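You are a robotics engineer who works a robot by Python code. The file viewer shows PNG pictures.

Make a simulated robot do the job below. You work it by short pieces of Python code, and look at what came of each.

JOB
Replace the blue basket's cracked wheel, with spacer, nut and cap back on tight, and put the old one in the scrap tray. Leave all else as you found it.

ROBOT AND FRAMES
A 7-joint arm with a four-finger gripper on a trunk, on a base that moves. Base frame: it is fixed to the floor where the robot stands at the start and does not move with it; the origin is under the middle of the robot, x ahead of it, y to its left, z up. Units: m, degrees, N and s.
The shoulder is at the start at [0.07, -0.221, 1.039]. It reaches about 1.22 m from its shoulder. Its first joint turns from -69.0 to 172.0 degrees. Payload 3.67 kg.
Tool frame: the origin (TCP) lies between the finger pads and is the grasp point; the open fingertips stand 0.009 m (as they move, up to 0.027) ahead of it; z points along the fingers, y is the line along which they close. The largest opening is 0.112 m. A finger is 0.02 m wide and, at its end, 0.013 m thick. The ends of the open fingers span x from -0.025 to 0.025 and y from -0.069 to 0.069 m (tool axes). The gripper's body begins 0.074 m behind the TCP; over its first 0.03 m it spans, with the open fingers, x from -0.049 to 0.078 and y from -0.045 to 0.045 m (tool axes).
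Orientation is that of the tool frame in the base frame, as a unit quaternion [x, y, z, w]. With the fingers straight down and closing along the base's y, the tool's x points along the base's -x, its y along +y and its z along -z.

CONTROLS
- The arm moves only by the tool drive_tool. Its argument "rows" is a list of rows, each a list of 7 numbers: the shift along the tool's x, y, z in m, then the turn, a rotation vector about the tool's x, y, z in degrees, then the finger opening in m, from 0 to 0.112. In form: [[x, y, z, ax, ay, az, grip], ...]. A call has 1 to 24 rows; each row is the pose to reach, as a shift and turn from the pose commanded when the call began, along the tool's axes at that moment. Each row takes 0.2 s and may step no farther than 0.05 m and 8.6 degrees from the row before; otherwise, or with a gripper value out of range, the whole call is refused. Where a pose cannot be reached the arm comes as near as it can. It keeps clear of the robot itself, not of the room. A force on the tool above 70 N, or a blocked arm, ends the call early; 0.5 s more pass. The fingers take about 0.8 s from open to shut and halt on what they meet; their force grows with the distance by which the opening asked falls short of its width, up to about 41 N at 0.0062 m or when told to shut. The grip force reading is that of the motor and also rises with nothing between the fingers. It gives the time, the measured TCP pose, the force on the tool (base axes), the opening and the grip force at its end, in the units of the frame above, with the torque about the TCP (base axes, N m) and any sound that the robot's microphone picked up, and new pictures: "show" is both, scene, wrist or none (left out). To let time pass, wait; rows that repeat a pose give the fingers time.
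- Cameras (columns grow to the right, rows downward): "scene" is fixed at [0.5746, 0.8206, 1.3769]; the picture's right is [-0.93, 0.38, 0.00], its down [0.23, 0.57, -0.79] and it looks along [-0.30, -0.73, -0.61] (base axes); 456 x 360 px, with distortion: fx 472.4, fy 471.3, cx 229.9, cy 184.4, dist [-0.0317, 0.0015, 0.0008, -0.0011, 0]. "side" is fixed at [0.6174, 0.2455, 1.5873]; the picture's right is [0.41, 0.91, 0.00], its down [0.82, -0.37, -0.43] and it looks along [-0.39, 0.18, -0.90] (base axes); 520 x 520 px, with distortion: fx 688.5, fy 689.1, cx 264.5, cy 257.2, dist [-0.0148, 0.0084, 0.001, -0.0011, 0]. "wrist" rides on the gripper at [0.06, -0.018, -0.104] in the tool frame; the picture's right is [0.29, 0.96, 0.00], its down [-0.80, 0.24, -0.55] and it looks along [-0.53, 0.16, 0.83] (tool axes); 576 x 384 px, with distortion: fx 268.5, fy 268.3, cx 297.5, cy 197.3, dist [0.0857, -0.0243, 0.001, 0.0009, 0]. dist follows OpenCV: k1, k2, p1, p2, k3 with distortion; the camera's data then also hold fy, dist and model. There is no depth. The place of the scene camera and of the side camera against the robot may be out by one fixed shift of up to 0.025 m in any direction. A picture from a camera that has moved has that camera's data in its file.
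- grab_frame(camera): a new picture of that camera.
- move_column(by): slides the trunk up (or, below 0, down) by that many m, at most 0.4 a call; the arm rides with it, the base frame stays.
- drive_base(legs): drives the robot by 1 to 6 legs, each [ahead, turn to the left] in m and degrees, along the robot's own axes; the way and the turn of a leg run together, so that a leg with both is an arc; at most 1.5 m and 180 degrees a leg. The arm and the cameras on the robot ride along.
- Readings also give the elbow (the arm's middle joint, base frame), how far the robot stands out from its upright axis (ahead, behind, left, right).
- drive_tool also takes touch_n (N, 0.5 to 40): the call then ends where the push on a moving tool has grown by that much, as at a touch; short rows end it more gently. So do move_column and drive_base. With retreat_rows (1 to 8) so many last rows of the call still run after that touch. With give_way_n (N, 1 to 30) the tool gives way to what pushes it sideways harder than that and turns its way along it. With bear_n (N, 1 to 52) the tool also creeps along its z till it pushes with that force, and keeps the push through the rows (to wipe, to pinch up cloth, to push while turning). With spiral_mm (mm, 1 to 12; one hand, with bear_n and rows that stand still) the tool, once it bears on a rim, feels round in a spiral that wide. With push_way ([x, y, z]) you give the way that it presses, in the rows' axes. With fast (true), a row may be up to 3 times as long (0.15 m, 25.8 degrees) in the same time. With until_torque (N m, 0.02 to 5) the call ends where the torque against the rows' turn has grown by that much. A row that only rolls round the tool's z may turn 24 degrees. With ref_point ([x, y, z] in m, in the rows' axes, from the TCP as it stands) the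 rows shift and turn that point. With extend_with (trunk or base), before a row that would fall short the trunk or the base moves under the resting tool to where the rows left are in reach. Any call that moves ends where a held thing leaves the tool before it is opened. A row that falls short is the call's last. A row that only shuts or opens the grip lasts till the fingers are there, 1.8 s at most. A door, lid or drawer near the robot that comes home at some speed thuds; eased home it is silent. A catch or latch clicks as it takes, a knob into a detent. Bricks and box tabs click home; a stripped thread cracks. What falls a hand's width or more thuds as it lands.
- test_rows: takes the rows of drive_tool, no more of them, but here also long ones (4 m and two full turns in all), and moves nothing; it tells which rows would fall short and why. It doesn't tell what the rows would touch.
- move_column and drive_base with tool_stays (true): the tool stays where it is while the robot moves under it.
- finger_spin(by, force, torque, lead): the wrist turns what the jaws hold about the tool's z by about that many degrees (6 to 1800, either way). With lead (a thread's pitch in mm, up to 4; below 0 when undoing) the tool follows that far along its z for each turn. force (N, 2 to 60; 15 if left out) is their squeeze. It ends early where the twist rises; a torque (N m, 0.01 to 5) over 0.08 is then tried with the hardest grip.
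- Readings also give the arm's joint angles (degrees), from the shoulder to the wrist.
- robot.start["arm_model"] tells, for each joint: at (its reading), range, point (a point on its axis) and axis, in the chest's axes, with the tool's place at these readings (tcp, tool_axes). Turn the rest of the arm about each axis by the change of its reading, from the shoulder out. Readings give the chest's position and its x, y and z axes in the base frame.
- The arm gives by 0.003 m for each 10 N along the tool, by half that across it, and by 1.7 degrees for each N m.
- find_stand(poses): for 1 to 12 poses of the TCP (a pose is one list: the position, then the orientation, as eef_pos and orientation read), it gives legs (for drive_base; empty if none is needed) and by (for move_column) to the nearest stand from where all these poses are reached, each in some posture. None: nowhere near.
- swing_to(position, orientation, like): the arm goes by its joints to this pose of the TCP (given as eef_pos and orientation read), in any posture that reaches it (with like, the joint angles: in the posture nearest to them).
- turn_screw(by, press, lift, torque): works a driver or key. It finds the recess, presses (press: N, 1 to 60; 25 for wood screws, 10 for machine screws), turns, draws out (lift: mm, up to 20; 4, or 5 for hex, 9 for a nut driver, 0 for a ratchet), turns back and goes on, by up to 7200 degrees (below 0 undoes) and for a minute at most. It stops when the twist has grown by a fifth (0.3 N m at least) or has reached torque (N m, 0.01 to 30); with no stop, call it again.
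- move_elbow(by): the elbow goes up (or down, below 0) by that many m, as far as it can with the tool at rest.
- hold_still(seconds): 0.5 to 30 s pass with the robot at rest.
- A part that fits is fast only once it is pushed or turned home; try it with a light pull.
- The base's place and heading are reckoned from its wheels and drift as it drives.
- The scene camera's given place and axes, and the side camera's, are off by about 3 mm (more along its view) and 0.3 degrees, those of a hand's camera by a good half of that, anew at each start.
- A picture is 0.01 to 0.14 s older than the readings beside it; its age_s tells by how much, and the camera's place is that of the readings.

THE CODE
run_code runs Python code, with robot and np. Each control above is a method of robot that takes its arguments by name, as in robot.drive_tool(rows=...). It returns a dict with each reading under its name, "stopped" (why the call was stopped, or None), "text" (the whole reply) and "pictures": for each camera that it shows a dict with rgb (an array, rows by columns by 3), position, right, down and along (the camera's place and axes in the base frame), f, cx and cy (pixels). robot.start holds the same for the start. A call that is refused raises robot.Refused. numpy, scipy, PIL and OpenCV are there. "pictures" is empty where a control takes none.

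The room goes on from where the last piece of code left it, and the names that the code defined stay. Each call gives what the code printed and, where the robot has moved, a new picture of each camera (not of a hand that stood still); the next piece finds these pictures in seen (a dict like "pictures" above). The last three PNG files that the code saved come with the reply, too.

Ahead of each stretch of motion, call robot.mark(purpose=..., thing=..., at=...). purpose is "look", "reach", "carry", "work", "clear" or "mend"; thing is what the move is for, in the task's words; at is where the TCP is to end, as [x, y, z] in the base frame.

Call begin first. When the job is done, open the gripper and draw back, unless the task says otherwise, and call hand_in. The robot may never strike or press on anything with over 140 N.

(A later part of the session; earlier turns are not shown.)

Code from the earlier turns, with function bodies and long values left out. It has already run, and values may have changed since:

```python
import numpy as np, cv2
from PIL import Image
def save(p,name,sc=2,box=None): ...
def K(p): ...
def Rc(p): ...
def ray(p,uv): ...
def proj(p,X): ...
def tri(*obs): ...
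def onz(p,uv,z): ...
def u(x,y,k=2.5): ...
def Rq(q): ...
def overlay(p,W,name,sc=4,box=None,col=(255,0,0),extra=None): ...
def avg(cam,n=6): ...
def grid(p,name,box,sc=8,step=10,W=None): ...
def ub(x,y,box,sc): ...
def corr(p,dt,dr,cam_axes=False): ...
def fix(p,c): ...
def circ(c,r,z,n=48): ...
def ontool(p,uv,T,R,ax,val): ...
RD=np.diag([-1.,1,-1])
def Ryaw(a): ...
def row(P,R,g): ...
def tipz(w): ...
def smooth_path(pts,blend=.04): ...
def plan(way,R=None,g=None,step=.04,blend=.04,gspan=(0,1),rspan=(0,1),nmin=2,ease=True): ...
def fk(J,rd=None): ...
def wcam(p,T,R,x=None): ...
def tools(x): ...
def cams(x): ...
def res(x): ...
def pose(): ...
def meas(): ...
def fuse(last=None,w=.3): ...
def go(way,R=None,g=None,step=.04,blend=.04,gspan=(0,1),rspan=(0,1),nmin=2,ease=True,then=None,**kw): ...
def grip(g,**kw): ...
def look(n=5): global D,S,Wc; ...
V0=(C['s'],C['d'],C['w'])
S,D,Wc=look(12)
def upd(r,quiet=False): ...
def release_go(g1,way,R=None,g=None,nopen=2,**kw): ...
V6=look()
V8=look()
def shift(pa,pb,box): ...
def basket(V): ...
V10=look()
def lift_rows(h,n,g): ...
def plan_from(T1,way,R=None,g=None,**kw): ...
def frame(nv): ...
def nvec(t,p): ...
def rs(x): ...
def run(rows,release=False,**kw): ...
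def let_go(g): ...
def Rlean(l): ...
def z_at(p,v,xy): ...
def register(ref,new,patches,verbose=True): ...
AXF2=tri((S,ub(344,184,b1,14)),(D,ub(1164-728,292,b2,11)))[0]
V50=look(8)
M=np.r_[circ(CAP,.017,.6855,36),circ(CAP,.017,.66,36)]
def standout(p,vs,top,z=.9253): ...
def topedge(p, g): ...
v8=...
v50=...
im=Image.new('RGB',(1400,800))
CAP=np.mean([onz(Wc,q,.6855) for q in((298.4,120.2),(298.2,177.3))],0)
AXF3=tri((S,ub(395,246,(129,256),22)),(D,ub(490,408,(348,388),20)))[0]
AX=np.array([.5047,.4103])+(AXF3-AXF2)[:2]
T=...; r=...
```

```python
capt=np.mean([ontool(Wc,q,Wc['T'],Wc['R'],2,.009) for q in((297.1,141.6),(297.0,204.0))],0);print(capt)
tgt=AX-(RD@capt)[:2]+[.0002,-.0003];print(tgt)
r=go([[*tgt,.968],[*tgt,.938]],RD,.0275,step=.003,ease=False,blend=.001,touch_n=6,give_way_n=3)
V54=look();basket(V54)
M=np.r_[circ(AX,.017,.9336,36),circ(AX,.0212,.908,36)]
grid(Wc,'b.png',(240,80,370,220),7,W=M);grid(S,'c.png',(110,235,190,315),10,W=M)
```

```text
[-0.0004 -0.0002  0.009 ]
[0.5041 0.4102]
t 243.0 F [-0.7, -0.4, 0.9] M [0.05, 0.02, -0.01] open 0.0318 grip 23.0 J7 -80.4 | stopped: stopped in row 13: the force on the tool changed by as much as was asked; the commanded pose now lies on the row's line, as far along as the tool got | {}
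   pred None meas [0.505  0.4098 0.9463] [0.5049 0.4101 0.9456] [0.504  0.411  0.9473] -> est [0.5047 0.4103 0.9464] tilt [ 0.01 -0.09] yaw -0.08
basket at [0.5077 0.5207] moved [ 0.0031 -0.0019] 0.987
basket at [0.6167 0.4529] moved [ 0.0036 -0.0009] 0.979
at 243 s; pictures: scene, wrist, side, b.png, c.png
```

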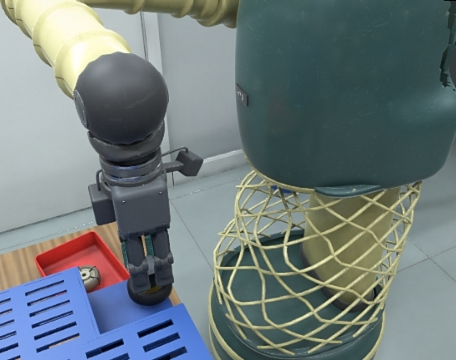

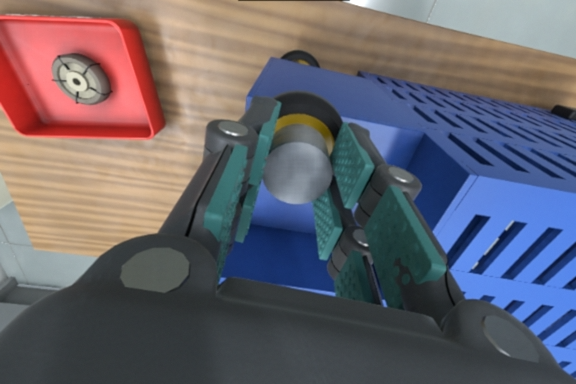

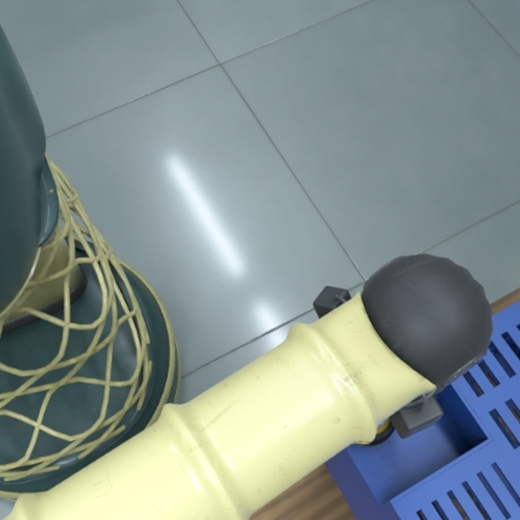

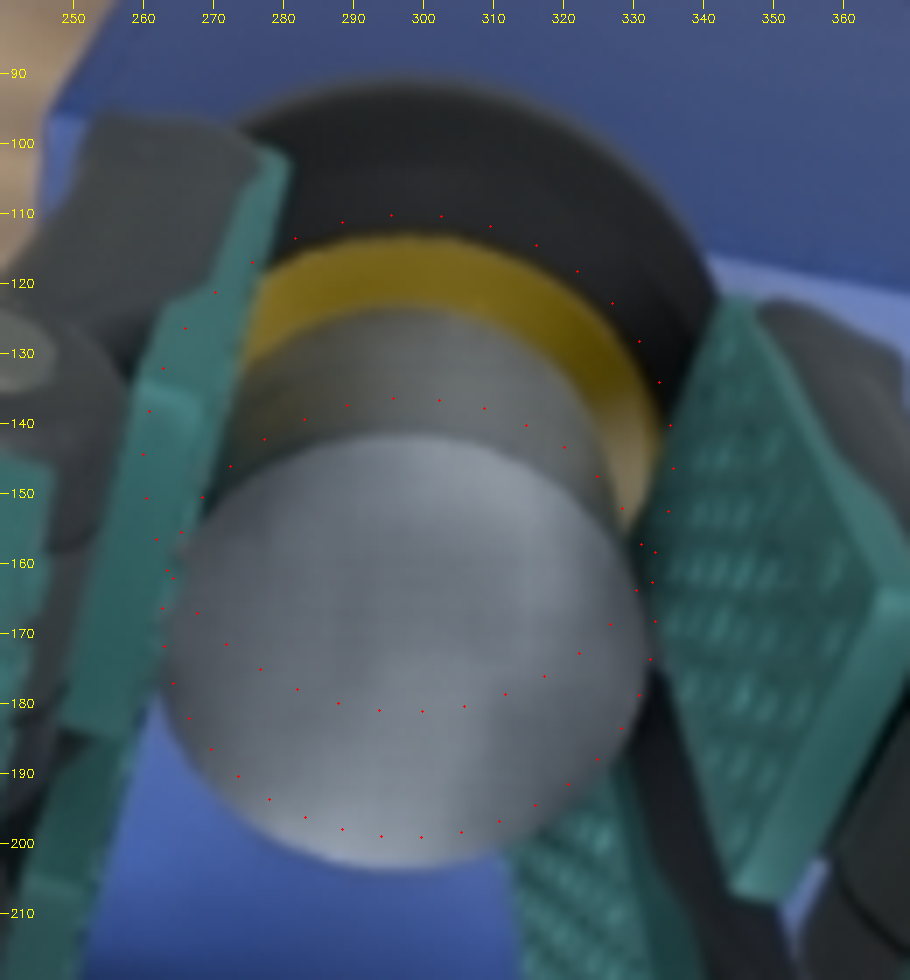

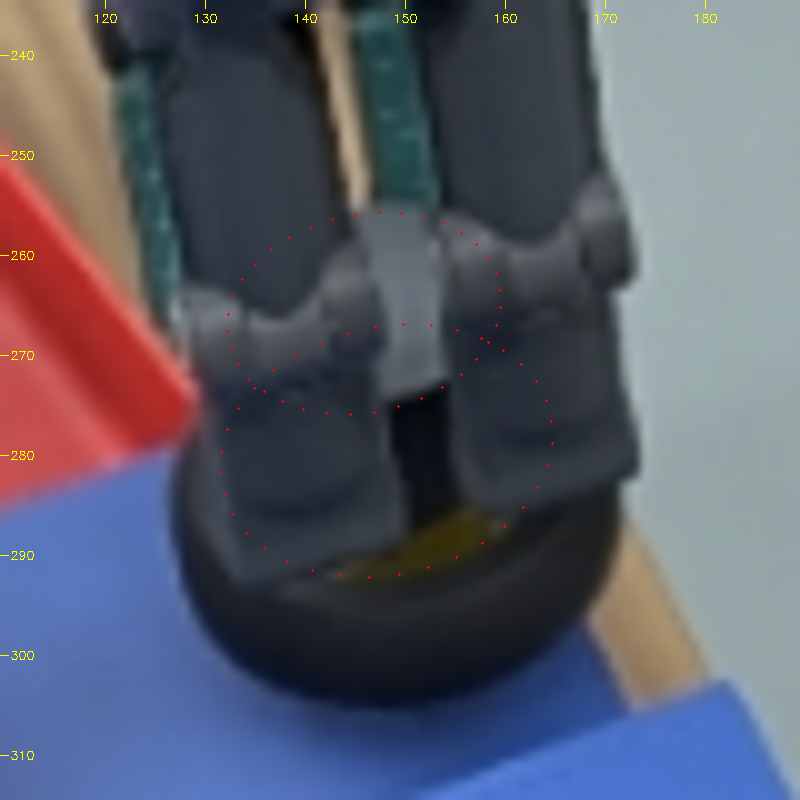

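```python
T,R=pose()
robot.mark(purpose='work',thing='cap',at=[T[0],T[1],.943])
r=go([T[0],T[1],T[2]-.013],None,.0275,step=.0017,ease=False,touch_n=24)
V55=look();basket(V55)
grid(Wc,'b.png',(240,80,370,220),7,W=M);grid(S,'c.png',(110,235,190,315),10,W=M)
```

```text
t 245.4 F [-0.5, -2.9, 2.3] M [-0.01, -0.03, -0.02] open 0.0316 grip 22.2 J7 -80.3 | stopped: stopped in row 8: the force on the tool changed by as much as was asked; the commanded pose now lies on the row's line, as far along as the tool got | {'heard': 'snap'}
   pred None meas [0.5034 0.41   0.9442] [0.5037 0.4103 0.9429] [0.5037 0.4103 0.9442] -> est [0.5036 0.4102 0.9438] tilt [0.43 0.03] yaw -0.05
basket at [0.5077 0.5207] moved [ 0.0032 -0.0016] 0.989
basket at [0.6167 0.4529] moved [ 0.0038 -0.0007] 0.979
at 245 s; pictures: scene, wrist, side, b.png, c.png
```

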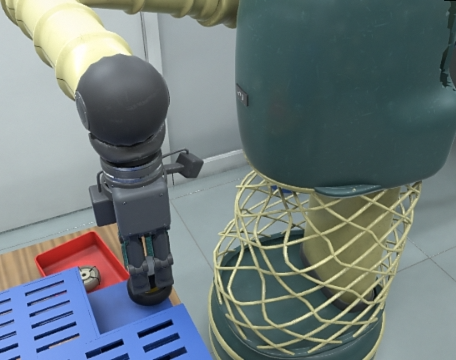

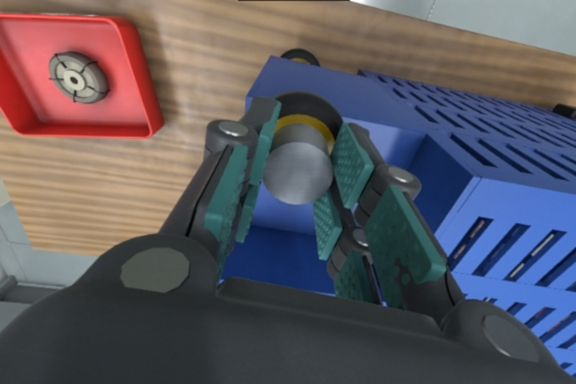

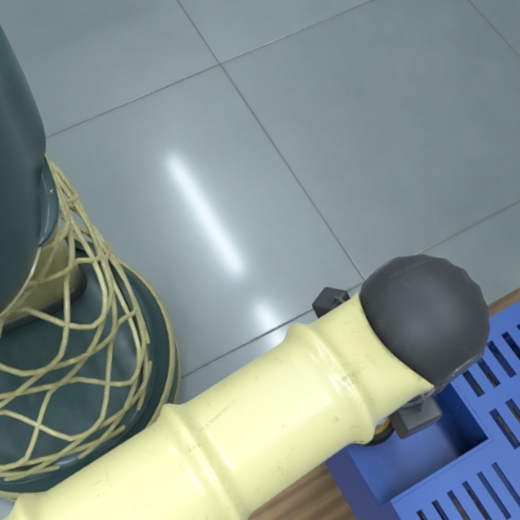

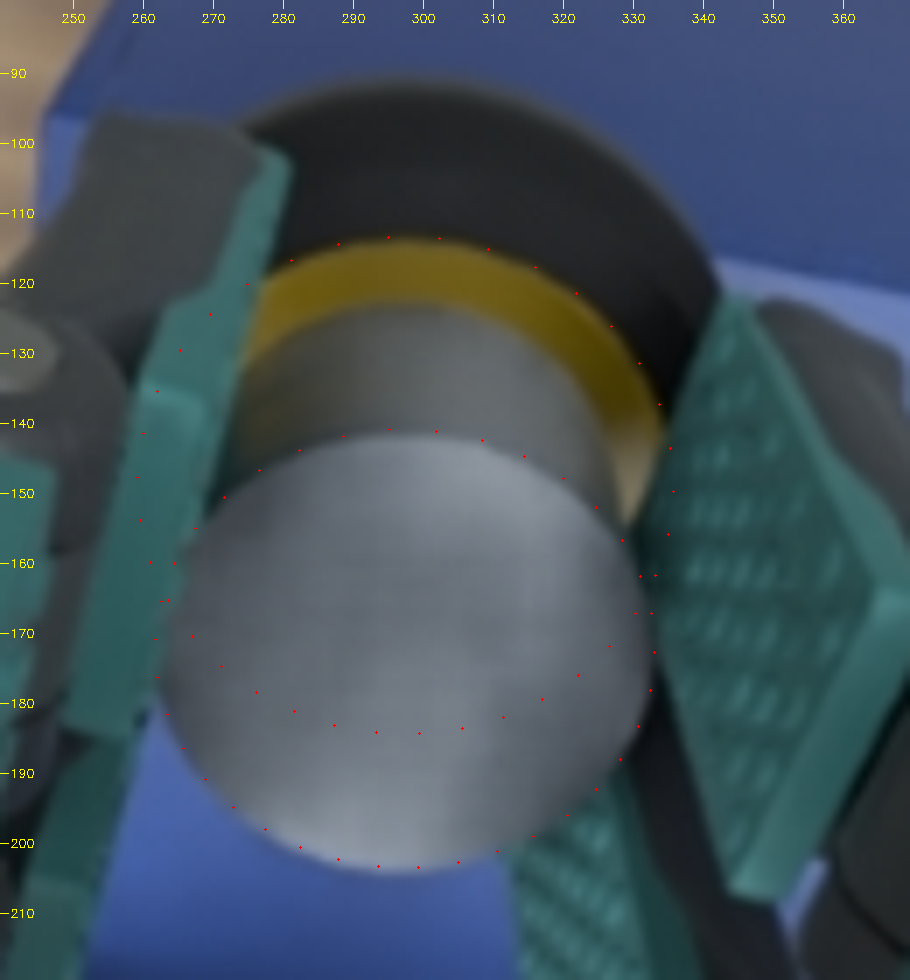

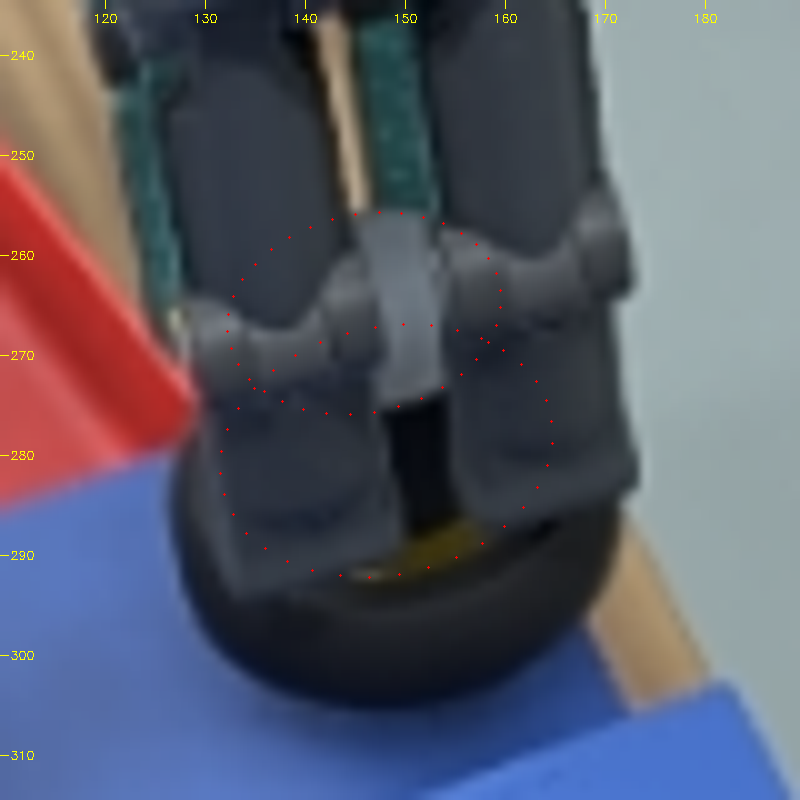

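```python
r=run([[0,0,-z,0,0,0,.0275] for z in(.0005,.001,.0015,.0015,.0015)])
V56=look();grid(Wc,'b.png',(240,80,370,220),6,W=M)
```

```text
t 246.4 F [-1.0, -0.6, -3.1] M [-0.03, -0.03, 0.02] open 0.0316 grip 22.7 J7 -80.2 | stopped: None | {'mean force': [-0.64, -0.43, -2.92]}
   pred [0.5036 0.4102 0.9453] meas [0.5034 0.4099 0.9442] [0.5037 0.4103 0.9429] [0.5037 0.4105 0.9452] -> est [0.5036 0.4102 0.9447] tilt [0.42 0.07] yaw -0.06
at 246 s; pictures: scene, wrist, side, b.png
```

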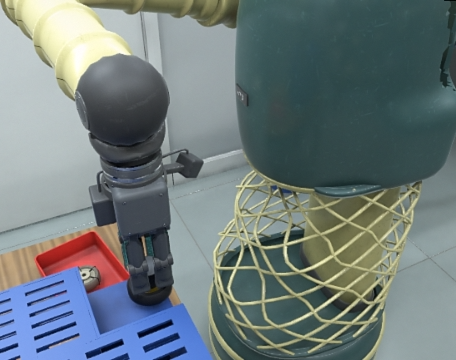

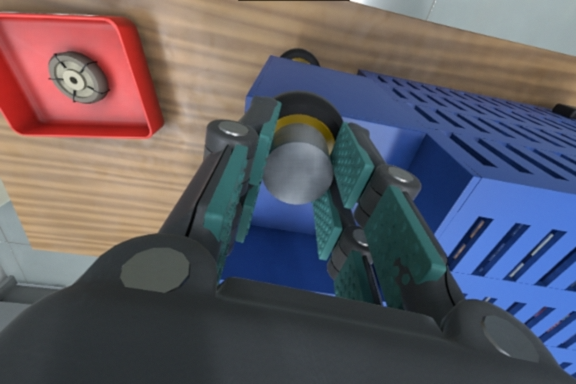

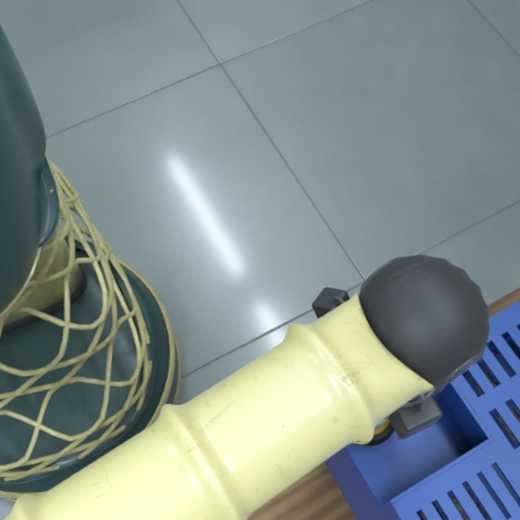

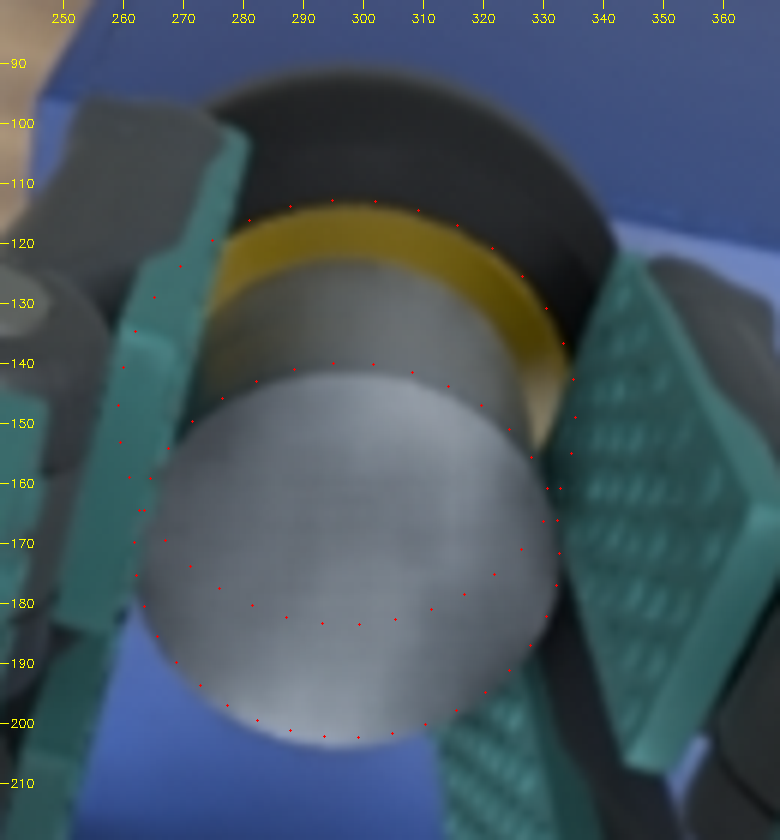

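```python
robot.mark(purpose='clear',thing='cap',at=[.36,.42,1.10])
r=run([[0,0,.0008,0,0,0,.052]],release=True)
T,_=pose()
r=go([[T[0],T[1],1.04],[.36,.42,1.10]],RD,.112,blend=.05,step=.04,gspan=(.25,.9))
V57=look(10);basket(V57)
AXe=AXF3[:2]+[.0001,.0003]
M=np.r_[circ(AXe,.017,.9337,36)]
grid(S,'a.png',(112,240,192,320),10,W=M);grid(D,'b.png',(325,370,415,460),9,W=M);overlay(Wc,None,'c.png',2.5)
print('tray shift px',shift(V0[0],S,(34,228,110,262)))
```

```text
t 247.0 F [-0.4, 0.0, 0.5] M [0.02, -0.04, 0.02] open 0.0514 grip 0.0 J7 -80.4 | stopped: None | {}
   pred [0.5036 0.4102 0.9439] meas [0.5013 0.4108 0.9441] [0.5033 0.41   0.9434] [0.5028 0.4109 0.9459] -> est [0.503  0.4104 0.9442] tilt [ 0.31 -0.13] yaw -0.06
t 249.1 F [-0.5, 0.8, 0.4] M [0.01, 0.0, -0.03] open 0.1118 grip 0.0 J7 -69.5 | stopped: None | {}
   pred [0.36 0.42 1.1 ] meas [0.3618 0.4205 1.1013] [0.3617 0.4209 1.0992] [0.3617 0.4204 1.1003] -> est [0.3614 0.4205 1.1002] tilt [0.11 0.06] yaw -0.08
basket at [0.5077 0.5207] moved [ 0.0032 -0.0017] 0.994
basket at [0.6167 0.4529] moved [ 0.0038 -0.0006] 0.98
tray shift px (array([-0.037 , -0.0046]), 0.9995084810872705)
at 249 s; pictures: scene, wrist, side, a.png, b.png, c.png
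```

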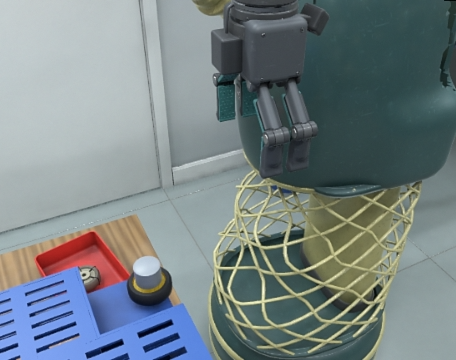

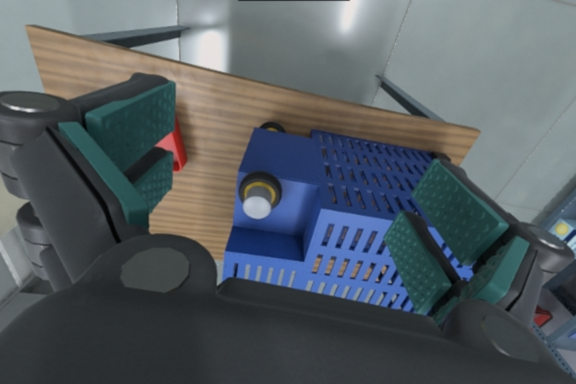

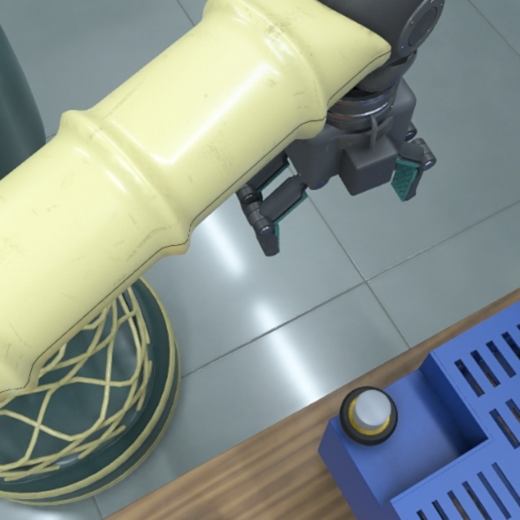

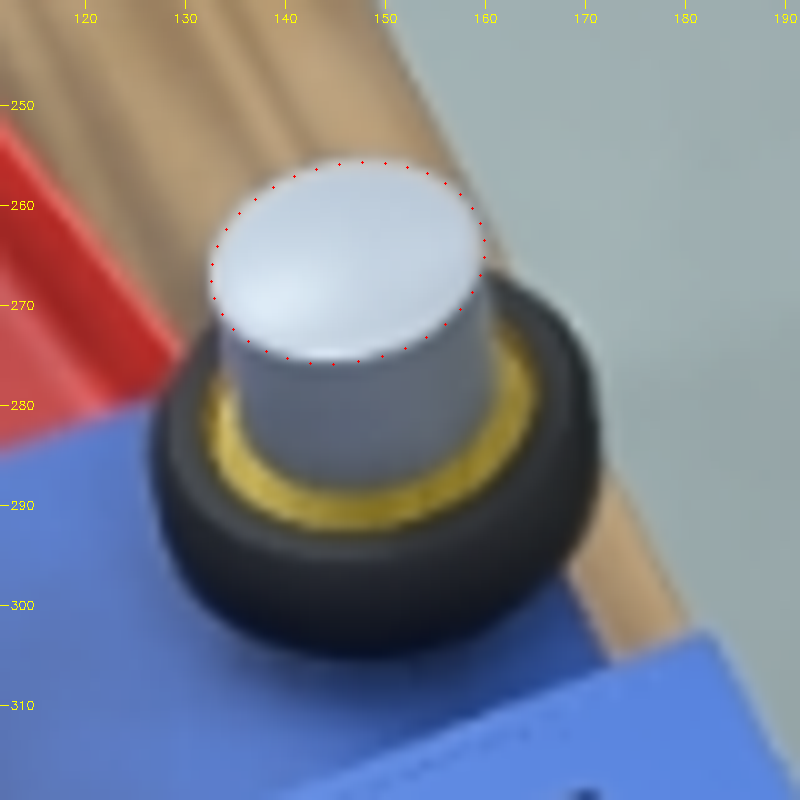

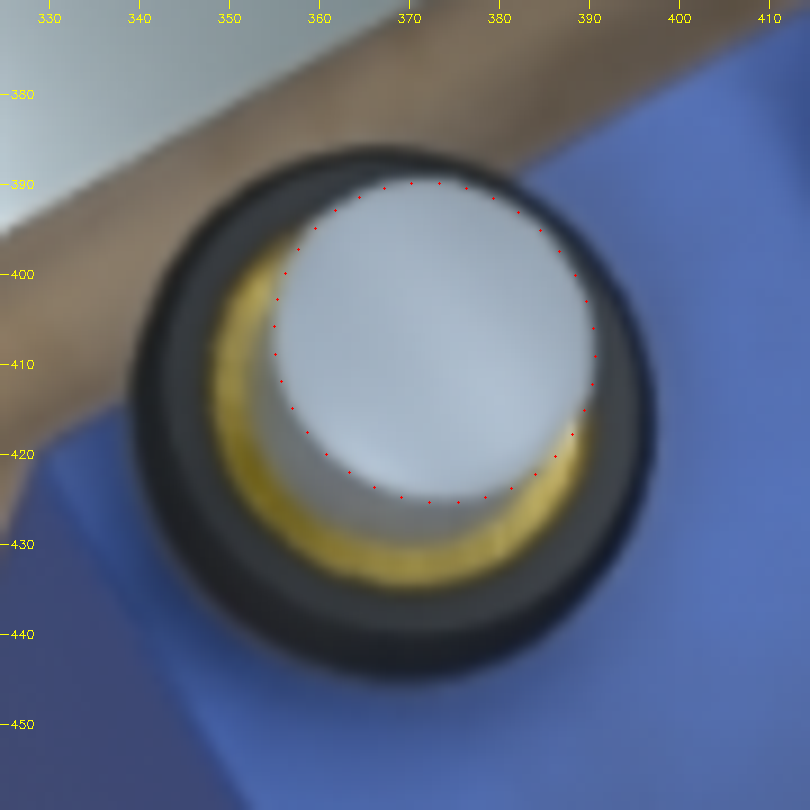

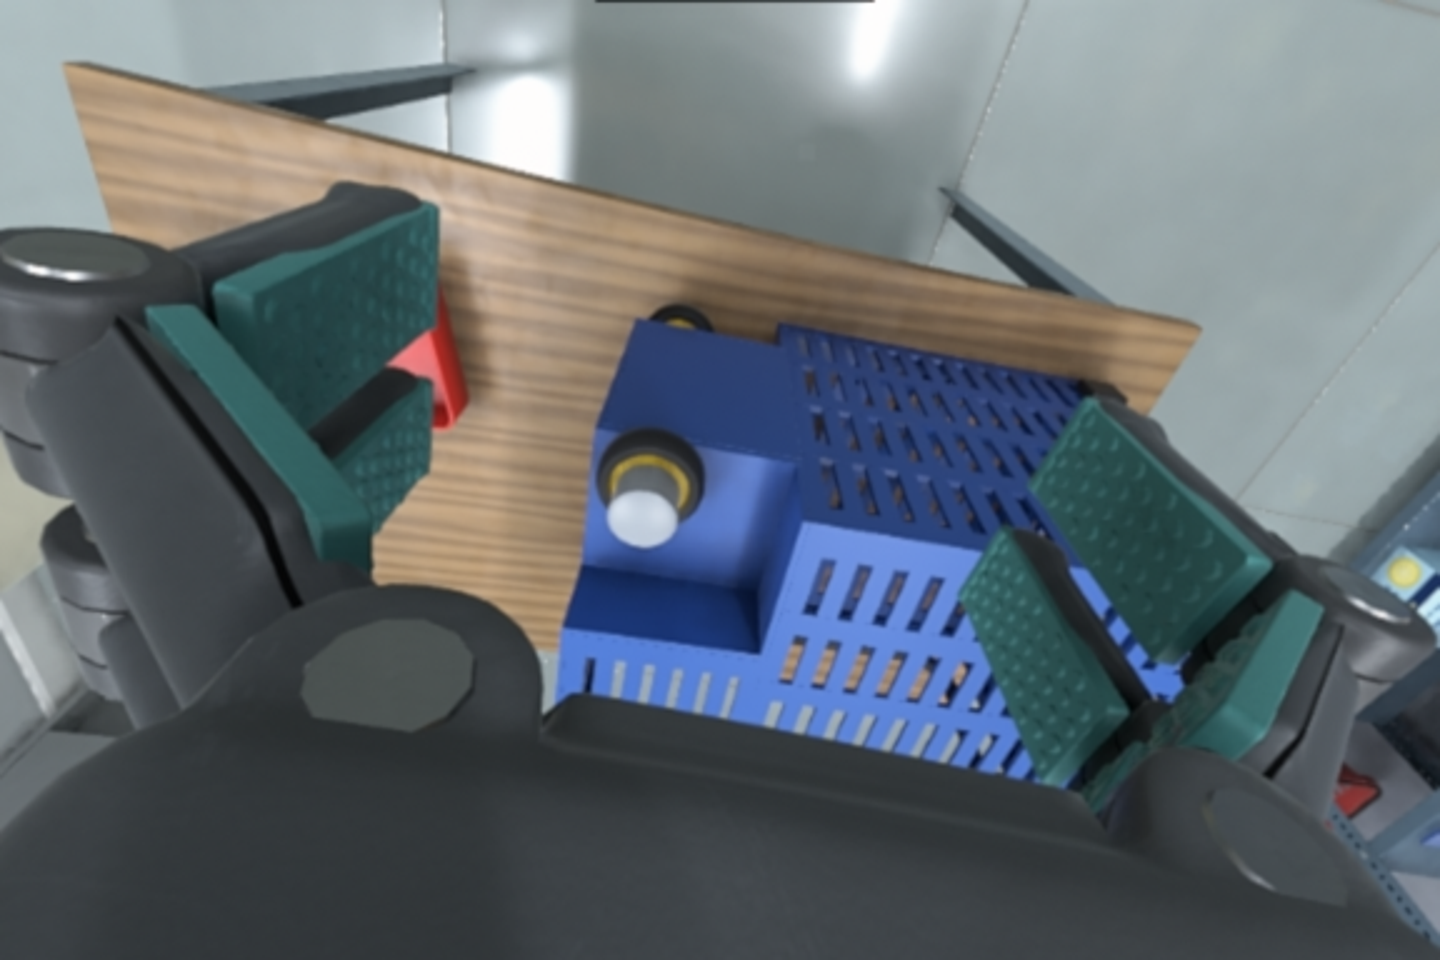

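Request:
hand_in()

```text
Handed in.
```

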